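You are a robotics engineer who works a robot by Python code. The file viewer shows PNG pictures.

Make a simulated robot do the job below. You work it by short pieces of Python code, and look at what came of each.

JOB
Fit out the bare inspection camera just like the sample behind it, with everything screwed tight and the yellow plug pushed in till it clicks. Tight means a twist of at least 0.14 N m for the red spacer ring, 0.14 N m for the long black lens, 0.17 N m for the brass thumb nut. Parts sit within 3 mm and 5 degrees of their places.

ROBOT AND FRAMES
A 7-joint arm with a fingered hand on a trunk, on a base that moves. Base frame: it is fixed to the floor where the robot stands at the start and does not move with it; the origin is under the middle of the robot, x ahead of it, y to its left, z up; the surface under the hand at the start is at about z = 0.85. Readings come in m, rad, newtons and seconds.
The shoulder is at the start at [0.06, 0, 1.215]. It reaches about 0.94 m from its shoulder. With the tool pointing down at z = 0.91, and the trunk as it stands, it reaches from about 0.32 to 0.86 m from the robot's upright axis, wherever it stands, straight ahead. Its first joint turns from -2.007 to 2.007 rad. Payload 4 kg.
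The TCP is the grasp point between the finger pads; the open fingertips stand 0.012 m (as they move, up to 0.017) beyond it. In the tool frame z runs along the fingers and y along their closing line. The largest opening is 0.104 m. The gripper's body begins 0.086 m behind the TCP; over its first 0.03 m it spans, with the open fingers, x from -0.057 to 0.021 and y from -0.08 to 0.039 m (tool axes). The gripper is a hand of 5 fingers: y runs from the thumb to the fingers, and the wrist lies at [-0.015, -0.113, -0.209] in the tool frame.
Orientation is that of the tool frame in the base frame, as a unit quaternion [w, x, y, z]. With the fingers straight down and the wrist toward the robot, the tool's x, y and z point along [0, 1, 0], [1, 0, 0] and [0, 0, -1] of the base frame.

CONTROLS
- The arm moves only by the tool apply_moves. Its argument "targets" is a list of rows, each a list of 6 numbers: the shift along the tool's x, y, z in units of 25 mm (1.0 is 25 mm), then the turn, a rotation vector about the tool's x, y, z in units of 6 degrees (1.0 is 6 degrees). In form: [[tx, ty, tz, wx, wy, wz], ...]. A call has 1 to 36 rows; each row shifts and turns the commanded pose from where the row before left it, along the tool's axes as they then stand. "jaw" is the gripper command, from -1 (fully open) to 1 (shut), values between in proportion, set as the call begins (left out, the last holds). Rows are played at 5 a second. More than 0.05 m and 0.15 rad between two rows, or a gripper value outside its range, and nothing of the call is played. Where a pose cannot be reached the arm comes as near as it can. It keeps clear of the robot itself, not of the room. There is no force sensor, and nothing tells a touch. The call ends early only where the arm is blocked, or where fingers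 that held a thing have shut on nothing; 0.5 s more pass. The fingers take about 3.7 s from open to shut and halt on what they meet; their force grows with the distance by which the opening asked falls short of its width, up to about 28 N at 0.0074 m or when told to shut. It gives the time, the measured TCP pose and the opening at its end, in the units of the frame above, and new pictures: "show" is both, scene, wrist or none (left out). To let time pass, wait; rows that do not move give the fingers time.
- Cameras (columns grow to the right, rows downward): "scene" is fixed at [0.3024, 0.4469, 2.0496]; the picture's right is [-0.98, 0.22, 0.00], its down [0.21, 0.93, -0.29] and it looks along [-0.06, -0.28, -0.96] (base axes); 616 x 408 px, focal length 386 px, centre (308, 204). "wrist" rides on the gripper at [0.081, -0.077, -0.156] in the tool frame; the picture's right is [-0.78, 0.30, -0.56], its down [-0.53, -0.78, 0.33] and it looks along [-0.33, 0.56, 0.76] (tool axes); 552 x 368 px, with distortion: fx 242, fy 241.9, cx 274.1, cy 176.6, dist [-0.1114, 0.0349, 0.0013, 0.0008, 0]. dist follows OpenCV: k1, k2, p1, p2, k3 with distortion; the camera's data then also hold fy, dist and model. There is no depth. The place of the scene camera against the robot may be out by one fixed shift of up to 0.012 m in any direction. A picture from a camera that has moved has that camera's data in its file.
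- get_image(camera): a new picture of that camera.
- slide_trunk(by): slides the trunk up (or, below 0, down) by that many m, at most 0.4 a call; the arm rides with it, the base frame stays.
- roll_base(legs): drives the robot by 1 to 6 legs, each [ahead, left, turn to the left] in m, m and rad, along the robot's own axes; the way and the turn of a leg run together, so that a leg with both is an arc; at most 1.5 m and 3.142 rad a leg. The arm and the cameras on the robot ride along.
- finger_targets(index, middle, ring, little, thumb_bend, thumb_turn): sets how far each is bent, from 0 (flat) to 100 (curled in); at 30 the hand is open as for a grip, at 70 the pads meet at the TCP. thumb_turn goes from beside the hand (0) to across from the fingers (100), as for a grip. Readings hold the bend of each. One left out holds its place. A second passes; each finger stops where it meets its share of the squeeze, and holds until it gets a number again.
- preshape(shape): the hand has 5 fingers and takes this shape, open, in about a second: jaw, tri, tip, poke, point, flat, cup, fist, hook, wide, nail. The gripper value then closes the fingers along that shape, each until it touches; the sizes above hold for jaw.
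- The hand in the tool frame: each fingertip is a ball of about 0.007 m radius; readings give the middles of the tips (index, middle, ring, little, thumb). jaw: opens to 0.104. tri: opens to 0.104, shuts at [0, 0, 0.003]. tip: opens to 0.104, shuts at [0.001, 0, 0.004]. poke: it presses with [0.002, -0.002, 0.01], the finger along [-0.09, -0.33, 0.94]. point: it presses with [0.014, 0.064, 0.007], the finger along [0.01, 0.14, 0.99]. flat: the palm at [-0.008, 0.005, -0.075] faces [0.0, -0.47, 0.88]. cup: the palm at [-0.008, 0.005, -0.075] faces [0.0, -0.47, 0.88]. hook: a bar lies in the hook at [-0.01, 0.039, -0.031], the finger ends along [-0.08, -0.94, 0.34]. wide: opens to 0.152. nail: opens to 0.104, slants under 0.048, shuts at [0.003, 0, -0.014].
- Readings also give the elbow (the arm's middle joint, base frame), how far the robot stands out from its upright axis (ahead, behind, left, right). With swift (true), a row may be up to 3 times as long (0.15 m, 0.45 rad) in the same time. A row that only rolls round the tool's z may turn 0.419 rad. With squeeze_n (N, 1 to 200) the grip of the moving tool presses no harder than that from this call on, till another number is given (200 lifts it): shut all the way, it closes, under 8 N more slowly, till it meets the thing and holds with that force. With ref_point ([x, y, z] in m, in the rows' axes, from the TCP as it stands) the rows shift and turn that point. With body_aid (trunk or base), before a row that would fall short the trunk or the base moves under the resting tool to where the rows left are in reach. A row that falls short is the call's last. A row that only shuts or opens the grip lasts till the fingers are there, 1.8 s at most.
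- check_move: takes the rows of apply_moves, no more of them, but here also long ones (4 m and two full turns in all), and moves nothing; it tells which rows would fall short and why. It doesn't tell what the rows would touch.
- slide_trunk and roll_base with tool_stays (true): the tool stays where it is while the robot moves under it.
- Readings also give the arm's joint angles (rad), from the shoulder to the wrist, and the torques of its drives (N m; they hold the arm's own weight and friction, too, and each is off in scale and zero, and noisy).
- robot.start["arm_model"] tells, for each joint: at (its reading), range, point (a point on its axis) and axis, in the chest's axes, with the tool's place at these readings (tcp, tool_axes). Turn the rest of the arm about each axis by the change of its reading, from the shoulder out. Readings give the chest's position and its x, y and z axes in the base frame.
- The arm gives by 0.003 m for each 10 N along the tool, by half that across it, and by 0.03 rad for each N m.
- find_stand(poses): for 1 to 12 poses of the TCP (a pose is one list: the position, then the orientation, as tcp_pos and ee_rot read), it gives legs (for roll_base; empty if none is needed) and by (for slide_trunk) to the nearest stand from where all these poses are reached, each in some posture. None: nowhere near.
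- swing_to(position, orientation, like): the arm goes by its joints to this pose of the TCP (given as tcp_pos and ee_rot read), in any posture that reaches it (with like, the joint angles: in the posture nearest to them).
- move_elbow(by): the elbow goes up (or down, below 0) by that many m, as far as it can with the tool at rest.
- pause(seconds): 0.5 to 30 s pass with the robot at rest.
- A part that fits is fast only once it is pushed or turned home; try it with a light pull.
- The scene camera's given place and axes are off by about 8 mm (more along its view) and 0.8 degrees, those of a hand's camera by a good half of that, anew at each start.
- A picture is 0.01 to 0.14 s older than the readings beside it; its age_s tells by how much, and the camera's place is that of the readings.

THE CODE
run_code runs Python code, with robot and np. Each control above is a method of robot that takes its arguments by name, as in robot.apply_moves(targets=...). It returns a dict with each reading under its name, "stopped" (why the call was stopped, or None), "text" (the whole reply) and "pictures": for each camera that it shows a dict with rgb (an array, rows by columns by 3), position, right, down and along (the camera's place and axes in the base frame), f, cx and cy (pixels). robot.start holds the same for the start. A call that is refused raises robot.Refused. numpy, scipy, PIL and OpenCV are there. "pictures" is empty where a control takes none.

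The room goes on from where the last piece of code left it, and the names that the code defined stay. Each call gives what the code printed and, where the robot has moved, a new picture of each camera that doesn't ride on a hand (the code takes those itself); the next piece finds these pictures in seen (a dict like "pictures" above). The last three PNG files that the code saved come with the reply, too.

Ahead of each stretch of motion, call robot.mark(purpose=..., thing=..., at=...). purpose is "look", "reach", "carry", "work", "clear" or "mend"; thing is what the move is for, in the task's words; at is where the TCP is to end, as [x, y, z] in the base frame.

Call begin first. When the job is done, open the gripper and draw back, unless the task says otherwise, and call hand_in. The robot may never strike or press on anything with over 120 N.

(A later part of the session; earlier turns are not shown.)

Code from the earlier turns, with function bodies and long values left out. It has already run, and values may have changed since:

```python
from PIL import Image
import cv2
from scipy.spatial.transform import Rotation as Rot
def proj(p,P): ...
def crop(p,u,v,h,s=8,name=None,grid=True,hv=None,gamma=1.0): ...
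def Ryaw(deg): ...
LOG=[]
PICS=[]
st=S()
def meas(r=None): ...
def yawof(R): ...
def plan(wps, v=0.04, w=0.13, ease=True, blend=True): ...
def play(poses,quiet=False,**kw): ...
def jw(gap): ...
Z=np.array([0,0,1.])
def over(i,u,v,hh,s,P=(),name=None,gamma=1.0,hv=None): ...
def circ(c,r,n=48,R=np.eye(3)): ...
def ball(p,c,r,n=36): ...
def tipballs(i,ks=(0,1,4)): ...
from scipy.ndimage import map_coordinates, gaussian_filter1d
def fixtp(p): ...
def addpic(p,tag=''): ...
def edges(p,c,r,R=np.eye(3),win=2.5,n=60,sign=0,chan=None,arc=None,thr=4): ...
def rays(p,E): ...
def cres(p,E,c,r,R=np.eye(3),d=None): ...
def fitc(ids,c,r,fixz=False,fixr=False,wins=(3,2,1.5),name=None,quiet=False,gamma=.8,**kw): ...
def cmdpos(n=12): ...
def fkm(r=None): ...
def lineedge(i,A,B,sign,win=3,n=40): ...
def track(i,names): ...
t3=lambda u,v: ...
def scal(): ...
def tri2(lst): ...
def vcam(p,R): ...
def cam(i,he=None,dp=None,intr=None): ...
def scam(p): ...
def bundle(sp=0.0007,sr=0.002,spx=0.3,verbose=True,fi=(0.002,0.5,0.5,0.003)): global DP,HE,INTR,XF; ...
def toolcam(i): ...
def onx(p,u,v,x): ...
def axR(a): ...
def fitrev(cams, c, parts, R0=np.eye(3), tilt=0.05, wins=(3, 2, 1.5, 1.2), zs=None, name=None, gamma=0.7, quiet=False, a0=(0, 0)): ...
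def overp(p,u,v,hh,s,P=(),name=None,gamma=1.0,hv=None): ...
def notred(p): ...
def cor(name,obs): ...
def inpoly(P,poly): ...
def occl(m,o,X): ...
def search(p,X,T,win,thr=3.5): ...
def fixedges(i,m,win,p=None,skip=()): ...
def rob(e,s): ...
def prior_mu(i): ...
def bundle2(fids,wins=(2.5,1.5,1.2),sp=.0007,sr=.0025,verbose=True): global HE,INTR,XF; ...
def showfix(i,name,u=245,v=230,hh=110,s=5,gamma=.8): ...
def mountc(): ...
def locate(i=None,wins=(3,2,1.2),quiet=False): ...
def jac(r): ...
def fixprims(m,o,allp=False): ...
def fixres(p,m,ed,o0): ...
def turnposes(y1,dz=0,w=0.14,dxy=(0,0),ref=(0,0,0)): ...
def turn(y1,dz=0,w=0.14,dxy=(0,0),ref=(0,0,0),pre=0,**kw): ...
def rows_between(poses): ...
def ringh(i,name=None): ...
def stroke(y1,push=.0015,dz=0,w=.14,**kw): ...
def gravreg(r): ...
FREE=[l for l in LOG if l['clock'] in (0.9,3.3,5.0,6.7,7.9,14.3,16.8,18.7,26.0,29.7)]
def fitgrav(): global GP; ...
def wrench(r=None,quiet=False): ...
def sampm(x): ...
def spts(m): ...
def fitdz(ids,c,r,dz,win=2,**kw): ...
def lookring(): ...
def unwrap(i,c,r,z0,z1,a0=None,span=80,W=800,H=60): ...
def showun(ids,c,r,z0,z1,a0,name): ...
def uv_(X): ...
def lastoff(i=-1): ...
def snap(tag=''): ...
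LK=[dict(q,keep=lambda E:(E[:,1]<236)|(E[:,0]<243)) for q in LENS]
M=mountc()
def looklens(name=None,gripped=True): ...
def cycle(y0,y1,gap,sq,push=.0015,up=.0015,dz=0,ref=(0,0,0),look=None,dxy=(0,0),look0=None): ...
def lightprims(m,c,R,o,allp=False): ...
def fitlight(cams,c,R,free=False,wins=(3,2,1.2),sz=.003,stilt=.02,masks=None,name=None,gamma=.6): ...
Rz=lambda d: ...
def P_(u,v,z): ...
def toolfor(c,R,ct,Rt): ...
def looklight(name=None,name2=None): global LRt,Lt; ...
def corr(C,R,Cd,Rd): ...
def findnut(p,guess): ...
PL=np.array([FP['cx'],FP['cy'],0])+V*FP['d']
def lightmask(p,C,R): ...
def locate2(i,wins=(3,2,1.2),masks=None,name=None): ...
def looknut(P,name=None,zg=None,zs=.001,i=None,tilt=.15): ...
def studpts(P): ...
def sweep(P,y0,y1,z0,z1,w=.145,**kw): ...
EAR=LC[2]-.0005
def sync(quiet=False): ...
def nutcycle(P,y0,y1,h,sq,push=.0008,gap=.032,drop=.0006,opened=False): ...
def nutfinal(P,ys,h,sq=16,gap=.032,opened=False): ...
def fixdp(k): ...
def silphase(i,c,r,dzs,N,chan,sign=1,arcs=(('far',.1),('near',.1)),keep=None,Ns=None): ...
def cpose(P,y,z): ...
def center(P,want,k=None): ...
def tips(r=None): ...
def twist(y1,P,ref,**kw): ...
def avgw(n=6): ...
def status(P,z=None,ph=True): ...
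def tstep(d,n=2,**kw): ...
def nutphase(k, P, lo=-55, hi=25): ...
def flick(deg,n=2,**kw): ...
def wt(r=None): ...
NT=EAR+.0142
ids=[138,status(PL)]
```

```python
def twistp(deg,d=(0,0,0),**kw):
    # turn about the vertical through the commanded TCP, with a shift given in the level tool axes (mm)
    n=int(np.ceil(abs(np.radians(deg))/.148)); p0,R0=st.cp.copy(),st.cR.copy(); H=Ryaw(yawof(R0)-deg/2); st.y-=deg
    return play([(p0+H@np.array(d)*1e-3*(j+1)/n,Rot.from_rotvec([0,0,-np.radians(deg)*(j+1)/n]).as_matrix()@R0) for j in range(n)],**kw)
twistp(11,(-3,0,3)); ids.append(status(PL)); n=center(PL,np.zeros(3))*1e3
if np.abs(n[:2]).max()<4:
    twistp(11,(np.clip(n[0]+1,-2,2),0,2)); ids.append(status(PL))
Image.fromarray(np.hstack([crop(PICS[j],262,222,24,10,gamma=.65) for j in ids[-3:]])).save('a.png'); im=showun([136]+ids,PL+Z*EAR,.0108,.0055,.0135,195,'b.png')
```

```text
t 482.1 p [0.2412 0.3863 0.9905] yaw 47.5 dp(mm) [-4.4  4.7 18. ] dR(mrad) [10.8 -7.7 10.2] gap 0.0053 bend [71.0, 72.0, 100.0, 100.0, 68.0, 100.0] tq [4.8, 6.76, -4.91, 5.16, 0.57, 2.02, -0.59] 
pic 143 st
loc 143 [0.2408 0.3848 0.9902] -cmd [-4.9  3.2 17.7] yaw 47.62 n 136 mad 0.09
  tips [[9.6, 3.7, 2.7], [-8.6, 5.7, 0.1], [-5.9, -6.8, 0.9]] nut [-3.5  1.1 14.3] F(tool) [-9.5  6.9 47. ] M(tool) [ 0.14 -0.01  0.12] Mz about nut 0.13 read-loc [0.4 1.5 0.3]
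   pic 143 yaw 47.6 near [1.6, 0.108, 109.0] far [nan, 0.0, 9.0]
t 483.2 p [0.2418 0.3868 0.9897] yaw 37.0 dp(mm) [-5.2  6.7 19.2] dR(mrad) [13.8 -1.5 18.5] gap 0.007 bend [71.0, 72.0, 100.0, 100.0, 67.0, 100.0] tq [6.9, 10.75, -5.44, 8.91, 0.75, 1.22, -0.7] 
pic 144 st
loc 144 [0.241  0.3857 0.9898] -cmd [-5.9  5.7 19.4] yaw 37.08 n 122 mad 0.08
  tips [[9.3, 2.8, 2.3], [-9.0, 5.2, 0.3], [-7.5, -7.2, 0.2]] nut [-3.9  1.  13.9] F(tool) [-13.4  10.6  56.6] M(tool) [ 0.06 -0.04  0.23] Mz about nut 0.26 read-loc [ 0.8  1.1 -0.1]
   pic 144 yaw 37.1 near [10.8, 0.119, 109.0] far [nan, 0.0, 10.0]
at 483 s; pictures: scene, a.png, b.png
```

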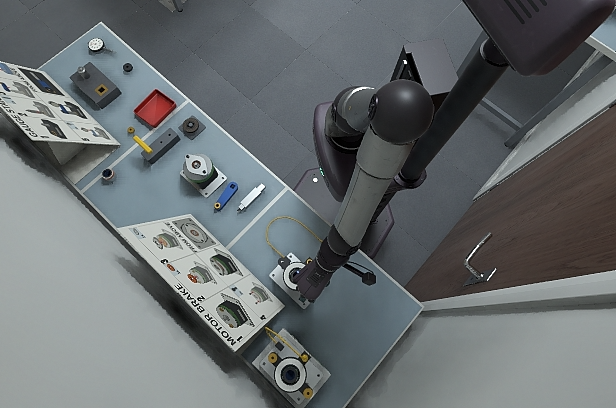

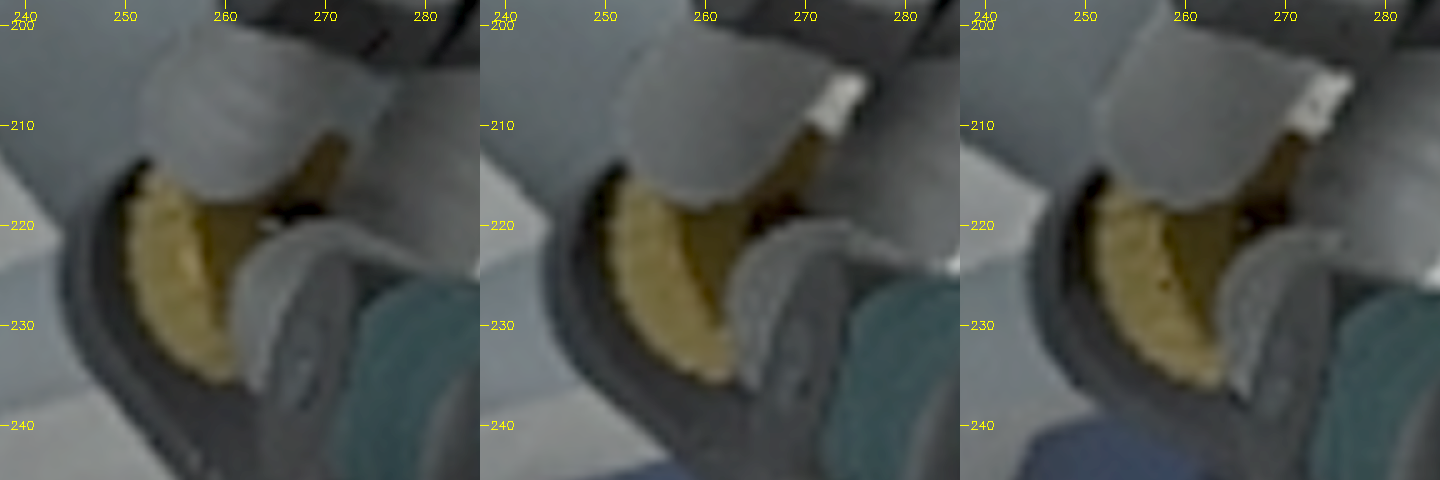

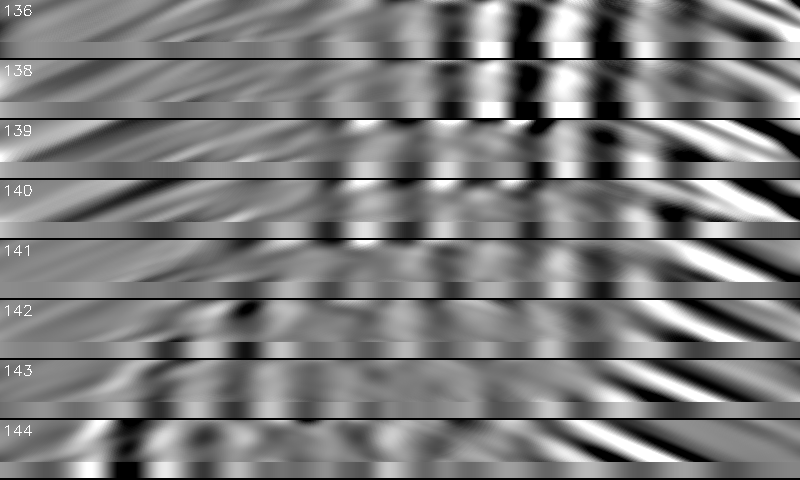

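```python
for _ in range(2):
    twistp(11,(0,-1.5,1)); ids.append(status(PL)); n=center(PL,np.zeros(3))*1e3
    if np.abs(n[:2]).max()>5.5: break
Image.fromarray(np.hstack([crop(PICS[j],262,222,24,10,gamma=.65) for j in ids[-3:]])).save('a.png'); im=showun(ids[-5:],PL+Z*EAR,.0108,.0055,.0135,165,'b.png')
```

```text
t 484.4 p [0.242  0.3871 0.9908] yaw 26.4 dp(mm) [-3.7  7.8 21.3] dR(mrad) [ 8.2 -4.  25.1] gap 0.0044 bend [71.0, 71.0, 100.0, 100.0, 68.0, 100.0] tq [2.26, -10.05, -3.7, -1.87, -0.11, -1.8, -0.07] STOP stopped in row 2: the arm was blocked; the commanded pose is now the measured one
clock: 484.4
tcp_pos: [0.242, 0.3871, 0.9908]
ee_rot: [0.0, 0.527, 0.85, 0.005]
finger_gap: 0.0044
shape: tri
bend: [71.0, 71.0, 100.0, 100.0, 68.0, 100.0]
fingertips: [[0.0089, 0.0041, 0.003], [-0.0084, 0.0052, 0.0008], [-0.0256, -0.0042, -0.0647], [-0.0361, -0.0053, -0.0704], [-0.0062, -0.0064, 0.0005]]
joint angles: [-1.639, 0.567, -0.377, 2.157, 1.611, -0.293, -0.777]
joint torques: [2.26, -10.05, -3.7, -1.87, -0.11, -1.8, -0.07]
elbow: [0.0478, 0.1863, 1.507]
joints allow a turn about the tool's z of: [5.236, 0.0]
trunk travel left (down, up): [-0.795, 0.195]
robot x, y, heading: [-0.0008, -0.0036, -0.001]
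stands out: [0.292, 0.276, 0.425, 0.276]
chest position: [-0.0, 0.002, 1.2142]
chest axes: [[1.0, -0.0009, 0.0003], [0.0009, 1.0, -0.0019], [-0.0003, 0.0019, 1.0]]
stopped in row 2: the arm was blocked; the commanded pose is now the measured one
pic 145 st
loc 145 [0.2411 0.3862 0.9905] -cmd [-0.9 -0.9 -0.3] yaw 26.50 n 97 mad 0.11
  tips [[8.9, 4.1, 3.0], [-8.4, 5.2, 0.8], [-6.2, -6.4, 0.5]] nut [-4.   1.4 14.6] F(tool) [-5.   3.   4.3] M(tool) [-0.08 -0.05  0.15] Mz about nut 0.16 read-loc [0.9 0.9 0.3]
   pic 145 yaw 26.5 near [6.6, 0.129, 113.0] far [nan, 0.0, 5.0]
t 485.4 p [0.2433 0.3872 0.9928] yaw 15.4 dp(mm) [2.7 0.6 3. ] dR(mrad) [ 2.6 -3.3  0.6] gap 0.0053 bend [71.0, 71.0, 99.0, 99.0, 67.0, 100.0] tq [0.71, -9.55, -0.55, -1.89, 0.11, -0.5, -0.11] 
pic 146 st
loc 146 [0.2419 0.3866 0.9919] -cmd [1.3 0.1 2.1] yaw 15.45 n 66 mad 0.09
  tips [[7.8, 6.2, 3.6], [-8.6, 5.8, 2.2], [-1.0, -8.0, 2.3]] nut [-3.8  1.2 15.9] F(tool) [-1.9 -0.2  7.8] M(tool) [-0.01 -0.08  0.09] Mz about nut 0.08 read-loc [1.4 0.6 0.9]
   pic 146 yaw 15.5 near [7.3, 0.114, 78.0] far [nan, 0.0, 0.0]
at 485 s; pictures: scene, a.png, b.png
```

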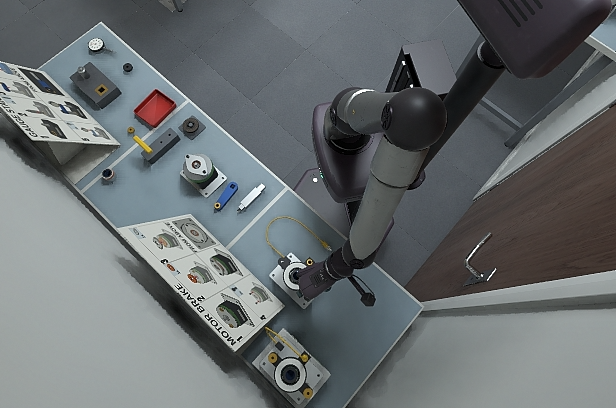

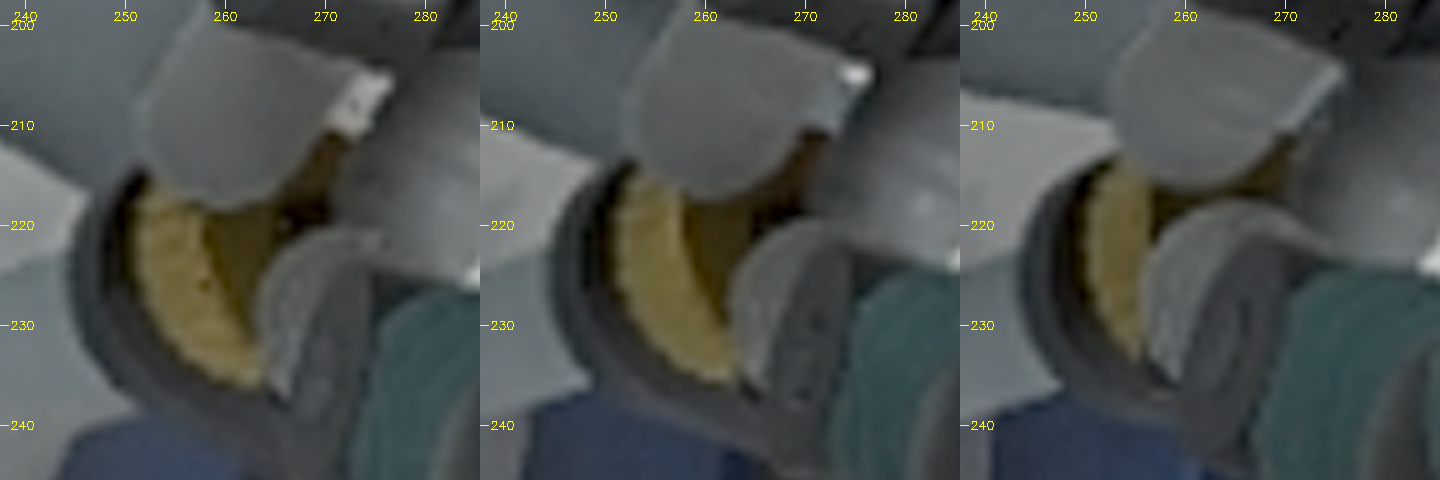

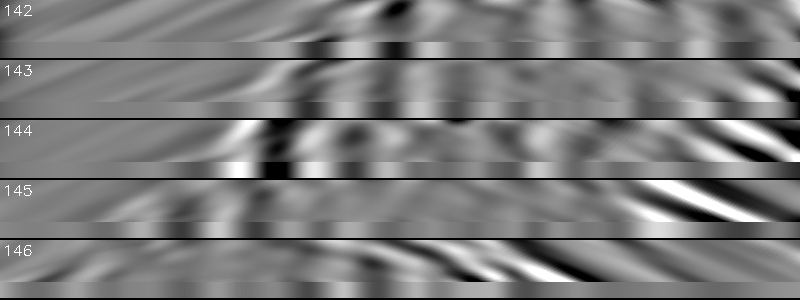

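```python
rows=[]
for L in LOG:
    if L['clock']>419 and not L['stopped']:
        R=meas(L)[1]; w_=wrench(L,True); f=R.T@w_[:3]; m=R.T@w_[3:]; C=np.array(L['chest axes']); lag=Rot.from_matrix(R@L['cR'].T).as_rotvec()*1e3
        rows.append([L['clock'],yawof(R),*f,*m,*(R.T@lag),C[0,1]*1e3,L['joint torques'][0],L['joint torques'][6],L['joint torques'][4]])
rows=np.array(rows); np.set_printoptions(linewidth=200)
print('t yaw Fx Fy Fz Mx My Mz lagx lagy lagz chest j1 j7 j5'); 
for r_ in rows:
    if np.abs(r_[2:5]).max()>4: print(' '.join('%7.2f'%x for x in r_))
J=jac(st.r); R=meas(st.r)[1]; print('j7 row (tool)',(R.T@J[6,:3]).round(4),(R.T@J[6,3:]).round(3))
for j in range(3):
    A=np.c_[rows[:,2:5],rows[:,7],np.ones(len(rows))]; x=np.linalg.lstsq(A,rows[:,8+j],rcond=None)[0]; print(j,x.round(3),np.std(A@x-rows[:,8+j]).round(2))
```

```text
t yaw Fx Fy Fz Mx My Mz lagx lagy lagz chest j1 j7 j5
 419.60   71.59    2.65   -1.12   -4.84    0.01   -0.06   -0.06    0.76   -1.73    6.81   -0.10   -1.48    0.05   -0.18
 421.40   61.14    0.89    0.99   -4.12   -0.08   -0.06    0.07    4.87    3.70   -2.52   -0.10   -0.63    0.11   -0.05
 422.40   51.32    0.02    3.34   -4.55    0.01   -0.07    0.16   -3.68   -0.45   -5.54    0.00   -0.02    0.18    0.10
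 423.30   43.23    8.43    2.02    0.25   -0.05   -0.05    0.09   -0.45   -4.45   -4.06   -0.50   -3.20    0.38   -0.39
 423.80   43.34    6.33    0.80   -2.76   -0.00    0.06    0.11   -0.04   -4.93   -5.90    0.40   -1.83    0.41   -0.40
 424.30   43.34    6.37    3.00   -2.78   -0.02    0.05    0.06    4.42   -4.69   -5.90    0.00   -1.61    0.39   -0.44
 425.20   34.72   10.33    1.56   -0.72    0.01   -0.03    0.08    2.43   -1.26    4.90   -0.10   -3.57    0.45   -0.39
 430.90   74.94    0.36   -4.48   -0.75    0.04    0.01    0.01    3.39    3.03    1.30   -0.10    0.30    0.00   -0.14
 432.00   74.71    0.91    2.13    4.57    0.01   -0.04    0.07    5.62    2.03    4.79   -0.30   -0.69    0.06    0.02
 436.80   54.98   -0.44   12.67    1.68   -0.15   -0.07    0.05   14.89   -3.65    0.42    0.10    0.69    0.13    0.04
 439.80   54.83   -2.46  -25.59    6.02    0.19    0.01   -0.05  -15.15    1.49    2.62    0.10   -0.74   -0.47   -0.10
 447.20   38.28   -5.76   -1.23   -1.98   -0.01   -0.04    0.13    2.06    4.51   -5.32   -0.10    1.91   -0.11    0.24
 458.80   16.97    7.82   -1.13    1.74    0.06    0.01    0.10    1.69   -4.29   -0.18   -0.20   -2.02    0.34   -0.30
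 459.40   16.91    8.39   -2.30   -0.73    0.04    0.05    0.11    3.26   -5.48    1.01    0.00   -2.84    0.41   -0.40
 463.50   17.07    1.30   -0.03  -11.90   -0.09    0.04    0.08    4.73   -1.73   -1.31    0.10   -0.46    0.27   -0.67
 464.00   17.06    1.49    0.47  -11.88   -0.03    0.03    0.06    1.94   -2.15   -1.35    0.00   -0.22    0.25   -0.61
 464.60   17.06    0.14    0.83  -11.77    0.02   -0.02    0.02    3.12   -0.54   -1.31    0.00    0.66    0.13   -0.54
 465.10   17.06    0.58    0.97  -10.38   -0.03    0.02    0.04    3.12   -0.54   -1.31    0.00    0.24    0.19   -0.61
 478.00   80.13   -2.46   -1.59   14.20    0.05   -0.00    0.07   -5.06   -0.62   -2.88    0.10    1.03   -0.16   -0.02
 479.10   80.13   -0.95    2.36   42.79    0.10    0.01    0.14  -11.91  -10.06   -2.88   -0.10    0.00   -0.26    0.06
 479.90   68.91   -2.91    5.76   39.11    0.02   -0.04    0.00   -7.36   -1.85    0.99    0.00    0.77   -0.40    0.08
 480.80   58.43   -4.30    4.37   37.16    0.12    0.02    0.15   -9.94   -2.63   -8.01    0.20    2.30   -0.29    0.31
 482.10   47.55   -9.40    6.81   47.06    0.14   -0.01    0.12  -13.16    1.80  -10.14    0.30    4.80   -0.59    0.57
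 483.20   37.02  -13.28   10.51   56.60    0.06   -0.04    0.23   -9.33   10.31  -18.47    0.40    6.90   -0.70    0.75
 485.40   15.43   -1.90   -0.24    7.76   -0.01   -0.08    0.09   -3.84    1.62   -0.58   -0.10    0.71   -0.11    0.11
j7 row (tool) [ 0.0353  0.012  -0.0091] [0.002 0.602 0.798]
0 [ 0.065  0.595 -0.303 -7.715  1.776] 2.69
1 [-0.678 -0.058 -0.096  6.87  -0.112] 2.42
2 [  0.425  -0.089  -0.006 -35.784   0.326] 2.38
at 485 s; pictures: none, as the robot has not moved
```

```python
robot.mark(purpose='work',thing='brass thumb nut',at=[0.2442,0.3834,0.990])
sync(True); R=Ryaw(90); off=np.array([.0005,-.0008,-.0005]); p=PL+Z*(NT+.0145)-R@np.array([.0008,.0022,0])-off
play(plan([(st.cp+Z*.007,st.cR),(p,R)],v=.008,w=.145),jaw=jw(.009)); st.y=90; FREE.append(LOG[-1]); sync(); ids=[status(PL)]
n=center(PL,np.zeros(3))*1e3
tstep([n[0]-.8,n[1]-2.4,n[2]-15.3+14],4); ids.append(status(PL))
Image.fromarray(np.hstack([crop(PICS[j],264,220,30,12,gamma=.65) for j in ids[-2:]])).save('a.png')
```

```text
t 488.9 p [0.2452 0.3803 0.9956] yaw 90.1 dp(mm) [ 0.7 -1.7 -0.5] dR(mrad) [-4. -0.  2.] gap 0.0087 bend [66.0, 66.0, 95.0, 96.0, 66.0, 100.0] tq [-0.49, -13.15, 3.44, -4.0, -0.01, -0.65, 0.05] 
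sync dp [ 0.1 -0.2  0. ] dR [-0.1  0.1  0.2] res 0.48
pic 147 st
loc 147 [0.2446 0.3805 0.9952] -cmd [ 0.  -1.3 -1. ] yaw 90.11 n 186 mad 0.11
  tips [[7.8, 11.4, 4.2], [-9.4, 10.2, 4.3], [-0.2, -13.3, 2.7]] nut [ 0.4  3.  19.2] F(tool) [ 1.  -1.9 -3.7] M(tool) [ 0.03 -0.02  0.  ] Mz about nut 0.00 read-loc [ 0.6 -0.2  0.4]
   pic 147 yaw 90.1 near [5.3, 0.109, 111.0] far [nan, 0.0, 14.0]
t 490.3 p [0.245  0.385  0.9907] yaw 90.1 dp(mm) [ 0.   2.6 12.5] dR(mrad) [  8.1 -12.1   1.8] gap 0.0095 bend [66.0, 71.0, 95.0, 96.0, 67.0, 100.0] tq [1.04, -3.64, -4.01, 1.44, -0.09, 2.36, -0.25] 
pic 148 st
loc 148 [0.2446 0.3849 0.9906] -cmd [-0.4  2.5 12.4] yaw 90.19 n 184 mad 0.11
  tips [[10.0, 10.8, 4.1], [-9.4, 8.8, 1.2], [0.1, -15.1, 4.4]] nut [ 0.6 -1.6 14.7] F(tool) [-2.4 -1.7 30.6] M(tool) [0.09 0.02 0.13] Mz about nut 0.14 read-loc [0.4 0.1 0.1]
   pic 148 yaw 90.2 near [8.3, 0.116, 100.0] far [5.5, 0.121, 64.0]
at 490 s; pictures: scene, a.png
```

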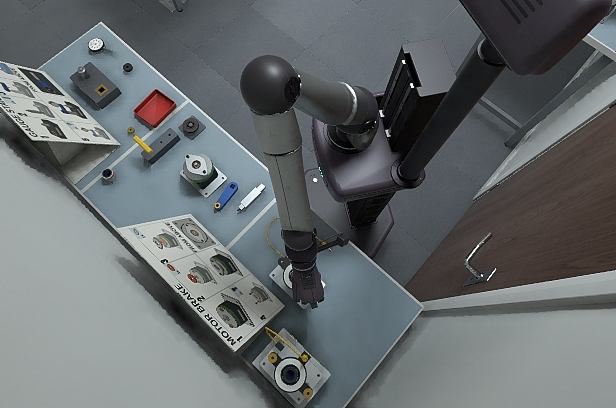

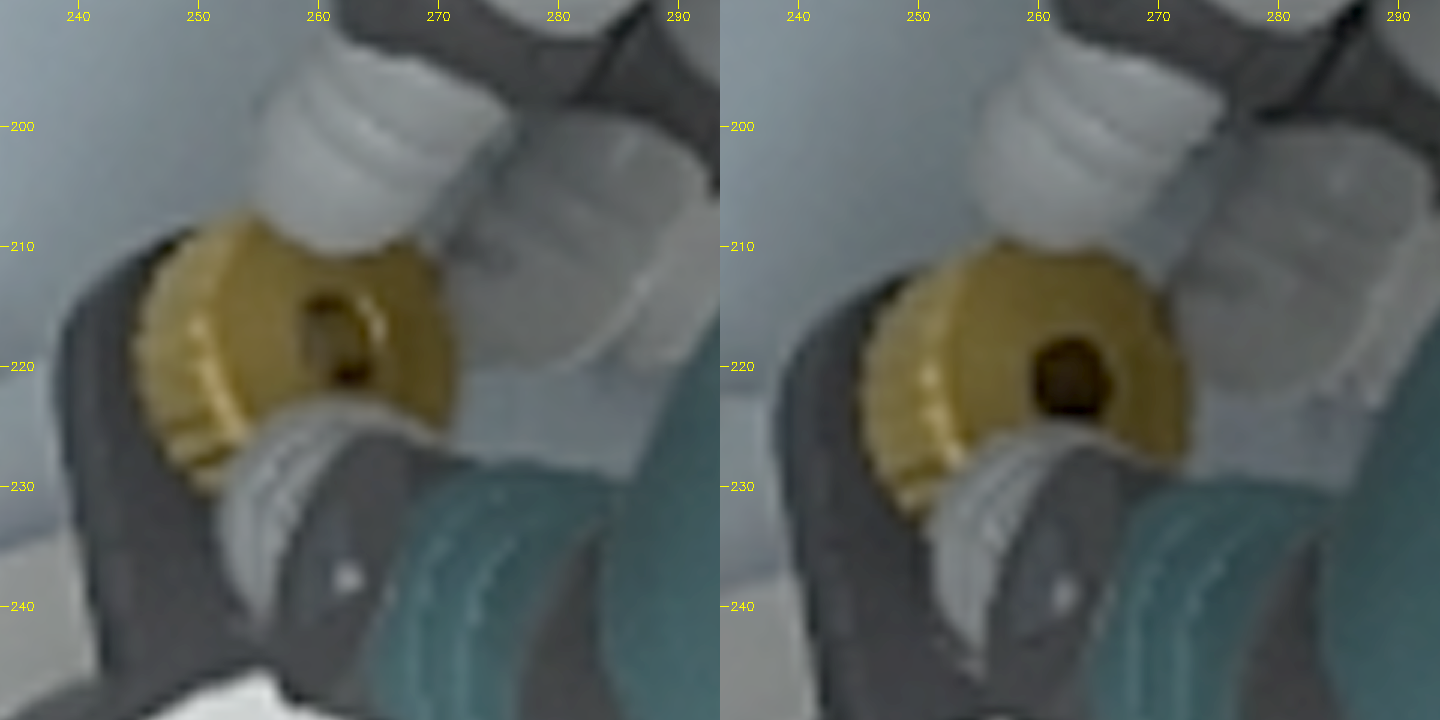

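```python
def lagT(r=None):
    L=r or LOG[-1]; R=meas(L)[1]; f=R.T@wrench(L,True)[:3]; lz=(R.T@Rot.from_matrix(R@L['cR'].T).as_rotvec())[2]*1e3; return (-lz+.35*f[0]-.05*f[1])/33
for j in range(4):
    r=twistp(14,(0,0,4.5 if j==0 else .5)); print('  lagT %.2f'%lagT()); ids.append(status(PL)); n=center(PL,np.zeros(3))*1e3
    if np.abs(n[:2]).max()>5 or r['stopped'] or n[2]<10: break
Image.fromarray(np.hstack([crop(PICS[j],263,222,24,7,gamma=.65) for j in ids[1:]])).save('a.png'); im=showun(ids,PL+Z*EAR,.0108,.0055,.0135,195,'b.png')
```

```text
t 491.6 p [0.2426 0.3867 0.9904] yaw 76.6 dp(mm) [-2.4  4.3 16.7] dR(mrad) [ 14.  -18.    9.6] gap 0.0082 bend [66.0, 70.0, 95.0, 96.0, 67.0, 100.0] tq [2.3, 3.21, -4.9, 4.29, 0.16, 3.54, -0.3] 
  lagT 0.25
pic 149 st
loc 149 [0.2437 0.3864 0.9909] -cmd [-1.3  4.  17.3] yaw 76.62 n 183 mad 0.10
  tips [[8.1, 10.9, 4.2], [-8.8, 7.9, 2.2], [-2.3, -11.8, 3.0]] nut [-1. -3. 15.] F(tool) [-4.1 -0.6 42.8] M(tool) [0.11 0.07 0.21] Mz about nut 0.22 read-loc [-1.1  0.3 -0.5]
   pic 149 yaw 76.6 near [7.2, 0.092, 123.0] far [nan, 0.0, 23.0]
t 492.7 p [0.2423 0.3858 0.9925] yaw 62.5 dp(mm) [-2.7  3.4 19.3] dR(mrad) [ 16.6 -16.7   7.7] gap 0.0081 bend [66.0, 69.0, 95.0, 96.0, 67.0, 100.0] tq [2.39, 5.42, -3.77, 5.13, 0.41, 3.59, -0.35] 
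  lagT 0.19
pic 150 st
loc 150 [0.2431 0.3864 0.9916] -cmd [-1.9  4.  18.4] yaw 62.50 n 160 mad 0.10
  tips [[8.1, 10.9, 4.2], [-8.9, 10.4, 1.6], [-1.6, -11.1, 3.0]] nut [-2.2 -2.5 15.7] F(tool) [-4.6  0.2 43.5] M(tool) [0.19 0.07 0.18] Mz about nut 0.19 read-loc [-0.8 -0.6  0.9]
   pic 150 yaw 62.5 near [5.5, 0.134, 114.0] far [8.7, 0.075, 39.0]
t 493.8 p [0.2449 0.3836 0.9904] yaw 48.1 dp(mm) [-0.1  1.2 17.7] dR(mrad) [11.5  1.8  0.8] gap 0.0127 bend [65.0, 65.0, 95.0, 96.0, 65.0, 100.0] tq [-0.44, 3.88, 0.44, 2.94, 0.12, 2.58, -0.29] 
  lagT 0.03
pic 151 st
loc 151 [0.2448 0.382  0.9896] -cmd [-0.1 -0.4 16.9] yaw 48.17 n 137 mad 0.12
  tips [[9.1, 12.3, 5.2], [-9.2, 12.3, 6.1], [-0.3, -8.7, 0.8]] nut [ 1.3  0.6 13.7] F(tool) [ 1.4  5.1 41.6] M(tool) [ 0.05 -0.05 -0.01] Mz about nut -0.01 read-loc [0.1 1.6 0.8]
   pic 151 yaw 48.2 near [6.3, 0.136, 124.0] far [nan, 0.0, 2.0]
t 494.8 p [0.2448 0.3859 0.9897] yaw 34.3 dp(mm) [-0.2  3.5 17.5] dR(mrad) [14.2 -3.2  5.1] gap 0.0116 bend [71.0, 67.0, 100.0, 100.0, 63.0, 100.0] tq [0.95, 6.23, 0.89, 6.07, 0.37, 2.78, -0.49] 
  lagT 0.13
pic 152 st
loc 152 [0.2446 0.3847 0.9892] -cmd [-0.4  2.3 17. ] yaw 34.37 n 124 mad 0.10
  tips [[8.4, 6.9, 2.8], [-9.3, 11.7, 4.2], [-4.0, -10.0, -0.5]] nut [-1.  -1.2 13.2] F(tool) [-1.9  3.5 47.9] M(tool) [ 0.02 -0.06 -0.01] Mz about nut -0.00 read-loc [0.2 1.2 0.5]
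   pic 152 yaw 34.4 near [6.6, 0.124, 135.0] far [nan, 0.0, 0.0]
at 495 s; pictures: scene, a.png, b.png
```

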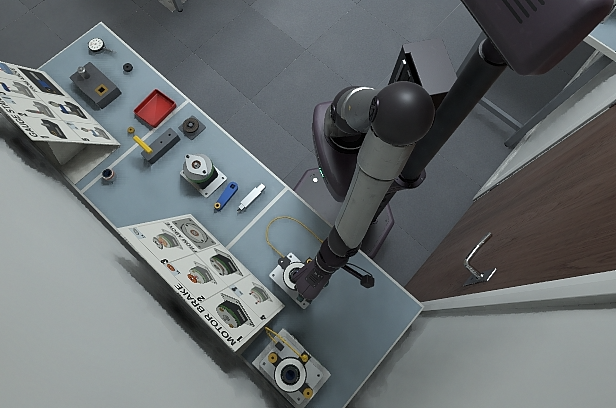

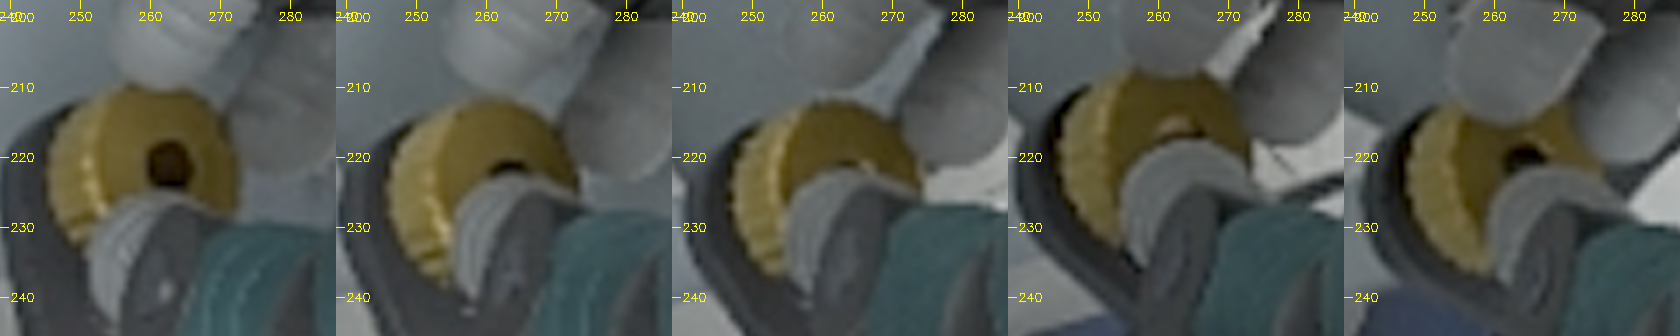

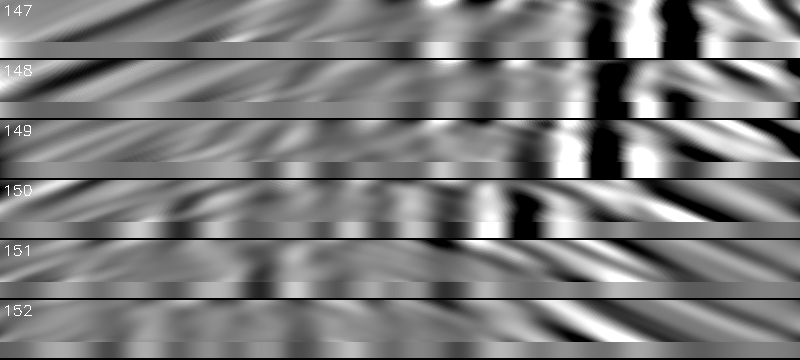

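```python
for j in range(4):
    r=twistp(13,(-1.5 if j<2 else 0,-.5,.4)); print('  lagT %.2f'%lagT()); ids.append(status(PL)); n=center(PL,np.zeros(3))*1e3
    if np.abs(n[:2]).max()>5.5 or r['stopped'] or n[2]<10: break
Image.fromarray(np.hstack([crop(PICS[j],263,222,24,7,gamma=.65) for j in ids[-5:]])).save('a.png'); im=showun(ids[-6:],PL+Z*EAR,.0108,.0055,.0135,140,'b.png')
```

```text
t 495.9 p [0.2437 0.3855 0.9877] yaw 21.4 dp(mm) [-1.5  4.7 15.9] dR(mrad) [13.2 -2.   7.5] gap 0.0116 bend [71.0, 66.0, 100.0, 100.0, 64.0, 100.0] tq [1.96, 6.45, 1.32, 8.12, 1.18, 1.21, -0.47] 
  lagT 0.17
pic 153 st
loc 153 [0.244  0.385  0.9883] -cmd [-1.2  4.1 16.5] yaw 21.49 n 86 mad 0.08
  tips [[9.2, 5.7, 1.9], [-8.7, 12.6, 5.0], [-6.9, -8.5, -0.5]] nut [-1.6 -0.5 12.4] F(tool) [-5.6  1.5 46.8] M(tool) [-0.06 -0.12  0.25] Mz about nut 0.26 read-loc [-0.3  0.5 -0.6]
   pic 153 yaw 21.5 near [7.1, 0.113, 127.0] far [nan, 0.0, 0.0]
t 497.0 p [0.2441 0.3855 0.9876] yaw 8.4 dp(mm) [-1.   6.2 16.2] dR(mrad) [12.9 -3.5  7.4] gap 0.0119 bend [71.0, 66.0, 100.0, 100.0, 65.0, 100.0] tq [1.46, 5.87, 1.44, 9.01, 1.93, 0.58, -0.53] 
  lagT 0.14
pic 154 st
loc 154 [0.2443 0.385  0.9882] -cmd [-0.8  5.7 16.8] yaw 8.57 n 73 mad 0.11
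  tips [[9.2, 5.7, 1.9], [-8.7, 12.6, 5.0], [-8.3, -8.5, -0.6]] nut [-1.7 -0.4 12.3] F(tool) [-8.  -0.2 43.9] M(tool) [-0.12 -0.07  0.22] Mz about nut 0.23 read-loc [-0.2  0.5 -0.6]
   pic 154 yaw 8.6 near [4.4, 0.075, 136.0] far [nan, 0.0, 0.0]
t 498.0 p [0.2454 0.3876 0.9891] yaw -4.5 dp(mm) [ 0.8  8.3 18.1] dR(mrad) [15.2 -5.1  9.2] gap 0.011 bend [71.0, 65.0, 100.0, 100.0, 65.0, 100.0] tq [1.6, 4.06, 1.13, 8.3, 2.55, -0.31, -0.54] 
  lagT 0.16
pic 155 st
loc 155 [0.2448 0.3865 0.9882] -cmd [ 0.2  7.2 17.2] yaw -4.39 n 50 mad 0.12
  tips [[9.0, 5.1, 2.0], [-7.4, 13.1, 5.0], [-10.8, -7.5, -0.9]] nut [-3.3 -0.4 12.2] F(tool) [-10.8   0.3  38.2] M(tool) [-0.11 -0.11  0.3 ] Mz about nut 0.30 read-loc [0.6 1.1 0.9]
   pic 155 yaw -4.4 near [5.6, 0.08, 145.0] far [nan, 0.0, 0.0]
t 499.1 p [0.247  0.3868 0.987 ] yaw -17.2 dp(mm) [ 2.9  7.4 16.4] dR(mrad) [11.7 -6.3 12.9] gap 0.0118 bend [72.0, 64.0, 100.0, 100.0, 64.0, 100.0] tq [1.44, 3.42, 2.75, 8.69, 3.31, -0.59, -0.66] 
  lagT 0.25
pic 156 st
loc 156 [0.246  0.3871 0.9866] -cmd [ 1.9  7.8 16. ] yaw -17.28 n 45 mad 0.11
  tips [[8.0, 3.0, 0.3], [-8.8, 13.9, 5.4], [-14.4, -6.4, -1.7]] nut [-4.2 -0.6 10.6] F(tool) [-13.4   0.2  37.3] M(tool) [-0.05 -0.11  0.26] Mz about nut 0.27 read-loc [ 1.  -0.3  0.4]
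   pic 156 yaw -17.3 near [5.4, 0.121, 125.0] far [nan, 0.0, 0.0]
at 499 s; pictures: scene, a.png, b.png
```

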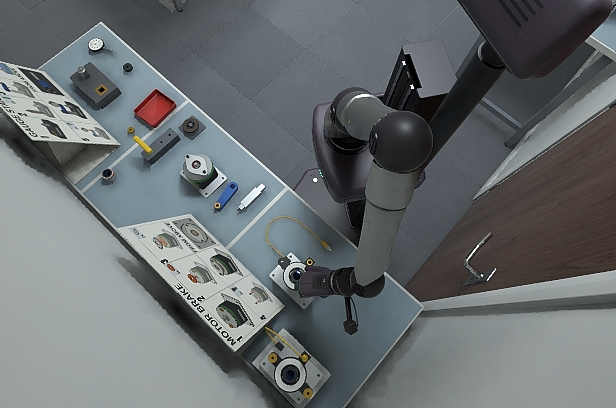

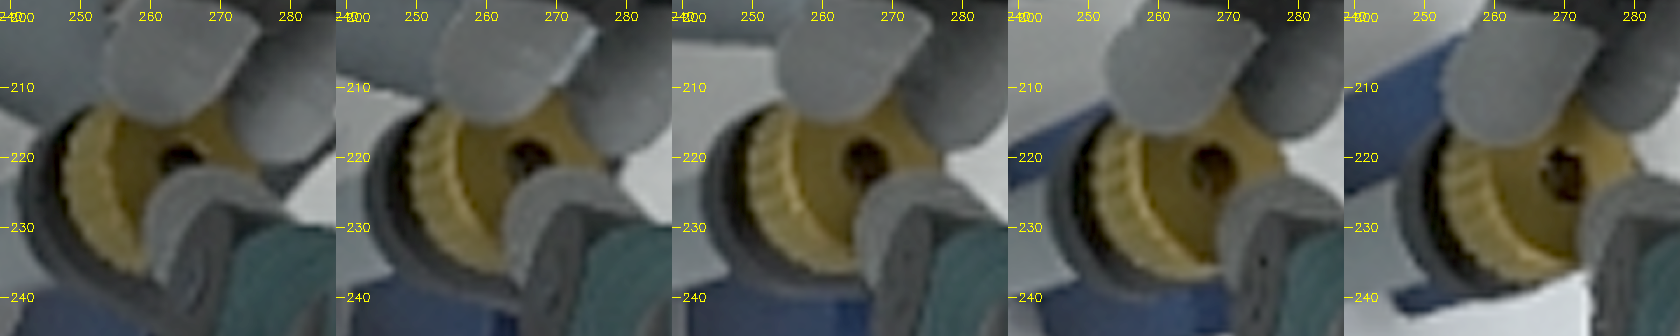

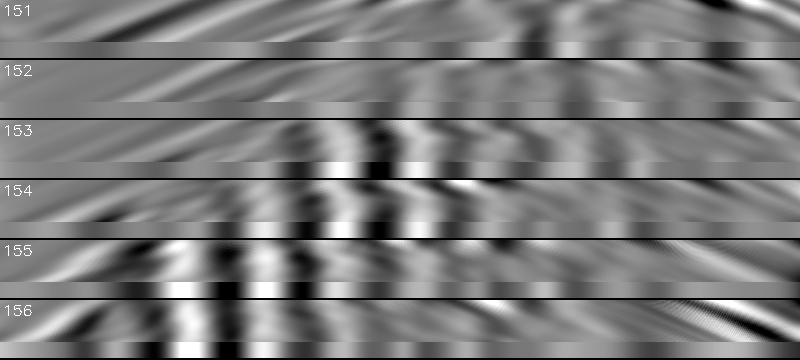

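```python
print(LK, M)
PC=np.array([M[0],M[1],0]); LT=0.975
robot.mark(purpose='reach',thing='long black lens',at=[float(M[0]),float(M[1]),0.991])
R0=st.cR.copy(); pa=np.array([.2460,.3865,.994]); R=Ryaw(150); off=np.array([0,-.0003,-.0005]); p=PC+Z*(LT+.016)-R@np.array([0,.0015,0])-off
P=[((st.cp+pa)/2,R0),(pa,R0)]; cp,cR=st.cp,st.cR; st.cp=pa
P+=plan([(pa+Z*.010,Ryaw(-5)),((pa+p)/2+Z*.014,Ryaw(60)),(p+Z*.012,Ryaw(120)),(p,R)],v=.01,w=.148); st.cp=cp
play(P[:2],quiet=True); play(P[2:],jaw=jw(.018)); st.y=150; FREE.append(LOG[-1]); sync(); k=status(PC,ph=False)
crop(PICS[k],264,224,50,9,'a.png',gamma=.6);
```

```text
[{'dz': np.float64(-8.694051073233935e-10), 'r': np.float64(0.017267139428445807), 'sr': 0.0002, 'arc': ('far', 0.1), 'sign': 0, 'sdz': 1e-06, 'keep': <function <lambda> at 0x7fc566d1f7e0>}, {'dz': np.float64(-0.0013915713095796678), 'sdz': 0.0005, 'r': np.float64(0.017459607975115747), 'sr': 0.0002, 'arc': ('near', 0.2), 'sign': 1, 'chan': [-0.5, 1, -0.5], 'keep': <function <lambda> at 0x7fc566d1f880>}, {'dz': np.float64(8.432757904729326e-10), 'r': np.float64(0.011320509978853371), 'sr': 0.0002, 'sign': 1, 'chan': [1, 0, -1], 'sdz': 0.0005, 'keep': <function <lambda> at 0x7fc566d1f6a0>}, {'dz': np.float64(-0.042398727969832344), 'sdz': 0.0005, 'r': np.float64(0.01757031765158878), 'sr': 0.0002, 'sign': 0, 'arc': ('near', 0.2), 'keep': <function <lambda> at 0x7fc566d1eac0>}, {'dz': np.float64(-0.008797192688091116), 'sdz': 0.0005, 'r': np.float64(0.01785354857611459), 'sr': 0.0002, 'sign': -1, 'chan': [-0.5, 1, -0.5], 'arc': ('near', 0.3), 'keep': <function <lambda> at 0x7fc566d1e0c0>}] [0.2776 0.3366 0.9165]
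t 505.2 p [0.28   0.3366 0.9913] yaw 150.0 dp(mm) [ 1.1  0.5 -0.2] dR(mrad) [-4.5 -0.3  0. ] gap 0.0167 bend [63.0, 63.0, 95.0, 96.0, 64.0, 100.0] tq [-0.38, -14.86, 7.6, -2.65, 0.55, 0.0, -0.03] 
sync dp [ 0.7 -0.4  0.4] dR [ 0.1 -0.3 -0.1] res 0.33
pic 157 st
loc 157 [0.2797 0.3372 0.9916] -cmd [ 0.1  1.4 -0.3] yaw 150.11 n 146 mad 0.12
  tips [[8.1, 14.9, 3.9], [-8.4, 16.1, 4.2], [0.0, -16.9, 2.9]] nut [ 1.5  1.5 15.7] F(tool) [-0.2  0.  -0.1] M(tool) [ 0.03  0.07 -0.11] Mz about nut -0.11 read-loc [ 0.3 -0.6 -0.3]
at 505 s; pictures: scene, a.png
```

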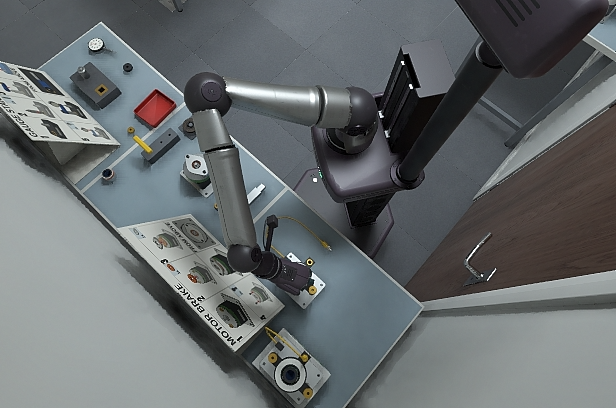

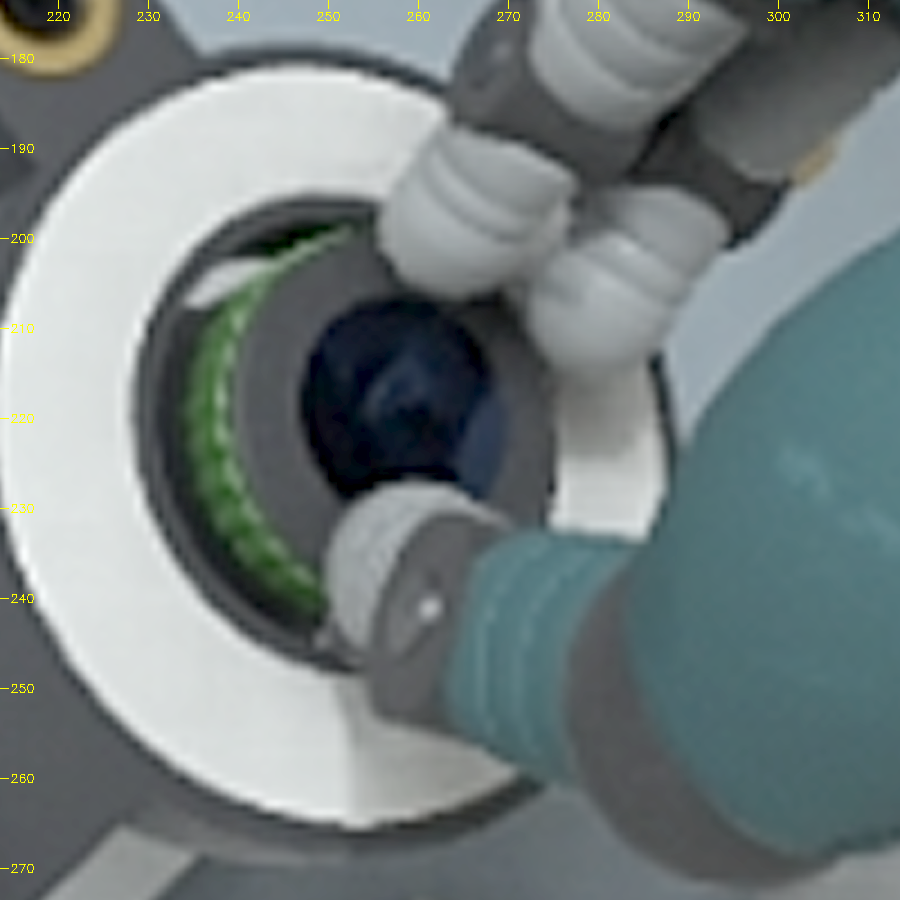

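```python
def lensphase(k,Ns=(30,)):
    p=cam(k); a0=np.degrees(np.arctan2(*(p['position']-PC)[[1,0]])); out=[]
    a=np.radians(np.linspace(a0-45,a0+35,400)); G=p['rgb'].astype(np.float32)
    for r,z in ((.0178,-.0016),(.018,-.005),(.0178,-.0086)):
        m=proj(p,PC+np.c_[r*np.cos(a),r*np.sin(a),np.full_like(a,LT+z)]).astype(np.float32); s=cv2.remap(G,m[None,:,0],m[None,:,1],cv2.INTER_CUBIC)[0].mean(1); s=(s-gaussian_filter1d(s,30))*np.hanning(len(a))**.5
        for N in Ns: z_=np.mean(s*np.exp(1j*N*a))*2; out.append((round(float(np.degrees(np.angle(z_))/N%(360/N)),1),round(float(abs(z_)),1)))
    print('   pic',k,'yaw %.1f'%yawof(p['tR']),'lens phase',out)
robot.mark(purpose='work',thing='long black lens',at=[float(M[0]),float(M[1]),0.986])
lensphase(157); ids=[157]
tstep([1.2,-1.2,16],4); print('  lagT %.2f'%lagT()); ids.append(status(PC,ph=False)); lensphase(ids[-1]); n=center(PC,np.zeros(3))*1e3
if np.abs(n[:2]).max()<3 and n[2]>7.5:
    r=twistp(30,(0,0,1)); print('  lagT %.2f'%lagT()); ids.append(status(PC,ph=False)); lensphase(ids[-1])
Image.fromarray(np.hstack([crop(PICS[j],262,222,34,7,gamma=.6) for j in ids])).save('a.png'); im=showun(ids,PC+Z*LT,.018,-.009,-.0005,270,'b.png')
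```

```text
pic 157 yaw 150.1 lens phase [(10.3, 9.0), (7.6, 4.4), (9.5, 3.7)]
t 506.6 p [0.2781 0.3359 0.9865] yaw 150.0 dp(mm) [-1.9  1.8 10.6] dR(mrad) [ 9.  12.5  0.1] gap 0.017 bend [66.0, 65.0, 95.0, 96.0, 64.0, 100.0] tq [1.35, -10.13, -2.94, -0.95, -2.63, 0.7, -0.36] 
  lagT 0.02
pic 158 st
loc 158 [0.2777 0.3367 0.9868] -cmd [-2.4  2.6 10.9] yaw 150.01 n 146 mad 0.12
  tips [[7.7, 14.0, 2.7], [-9.4, 14.1, 3.4], [0.0, -16.9, 2.9]] nut [ 0.1 -0.1 10.9] F(tool) [ 1.4 -3.8 27.8] M(tool) [-0.07  0.02 -0.18] Mz about nut -0.18 read-loc [ 0.4 -0.8 -0.3]
   pic 158 yaw 150.0 lens phase [(10.6, 8.7), (8.1, 4.0), (9.5, 3.9)]
t 508.1 p [0.2781 0.3342 0.9867] yaw 120.3 dp(mm) [-1.9  0.1 11.8] dR(mrad) [19.7 11.8  4.8] gap 0.0159 bend [64.0, 63.0, 95.0, 96.0, 64.0, 100.0] tq [0.07, -9.04, -4.32, 0.02, -1.82, 1.15, -0.31] 
  lagT 0.14
pic 159 st
loc 159 [0.2785 0.3347 0.9876] -cmd [-1.6  0.7 12.7] yaw 120.34 n 156 mad 0.11
  tips [[8.0, 14.9, 4.4], [-9.1, 17.0, 4.4], [0.0, -16.9, 2.9]] nut [-0.1  1.8 11.7] F(tool) [-1.  -1.5 32.7] M(tool) [ 0.07 -0.01  0.02] Mz about nut 0.02 read-loc [-0.4 -0.5 -0.9]
   pic 159 yaw 120.3 lens phase [(7.6, 6.8), (4.0, 1.3), (6.9, 3.2)]
at 508 s; pictures: scene, a.png, b.png
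```

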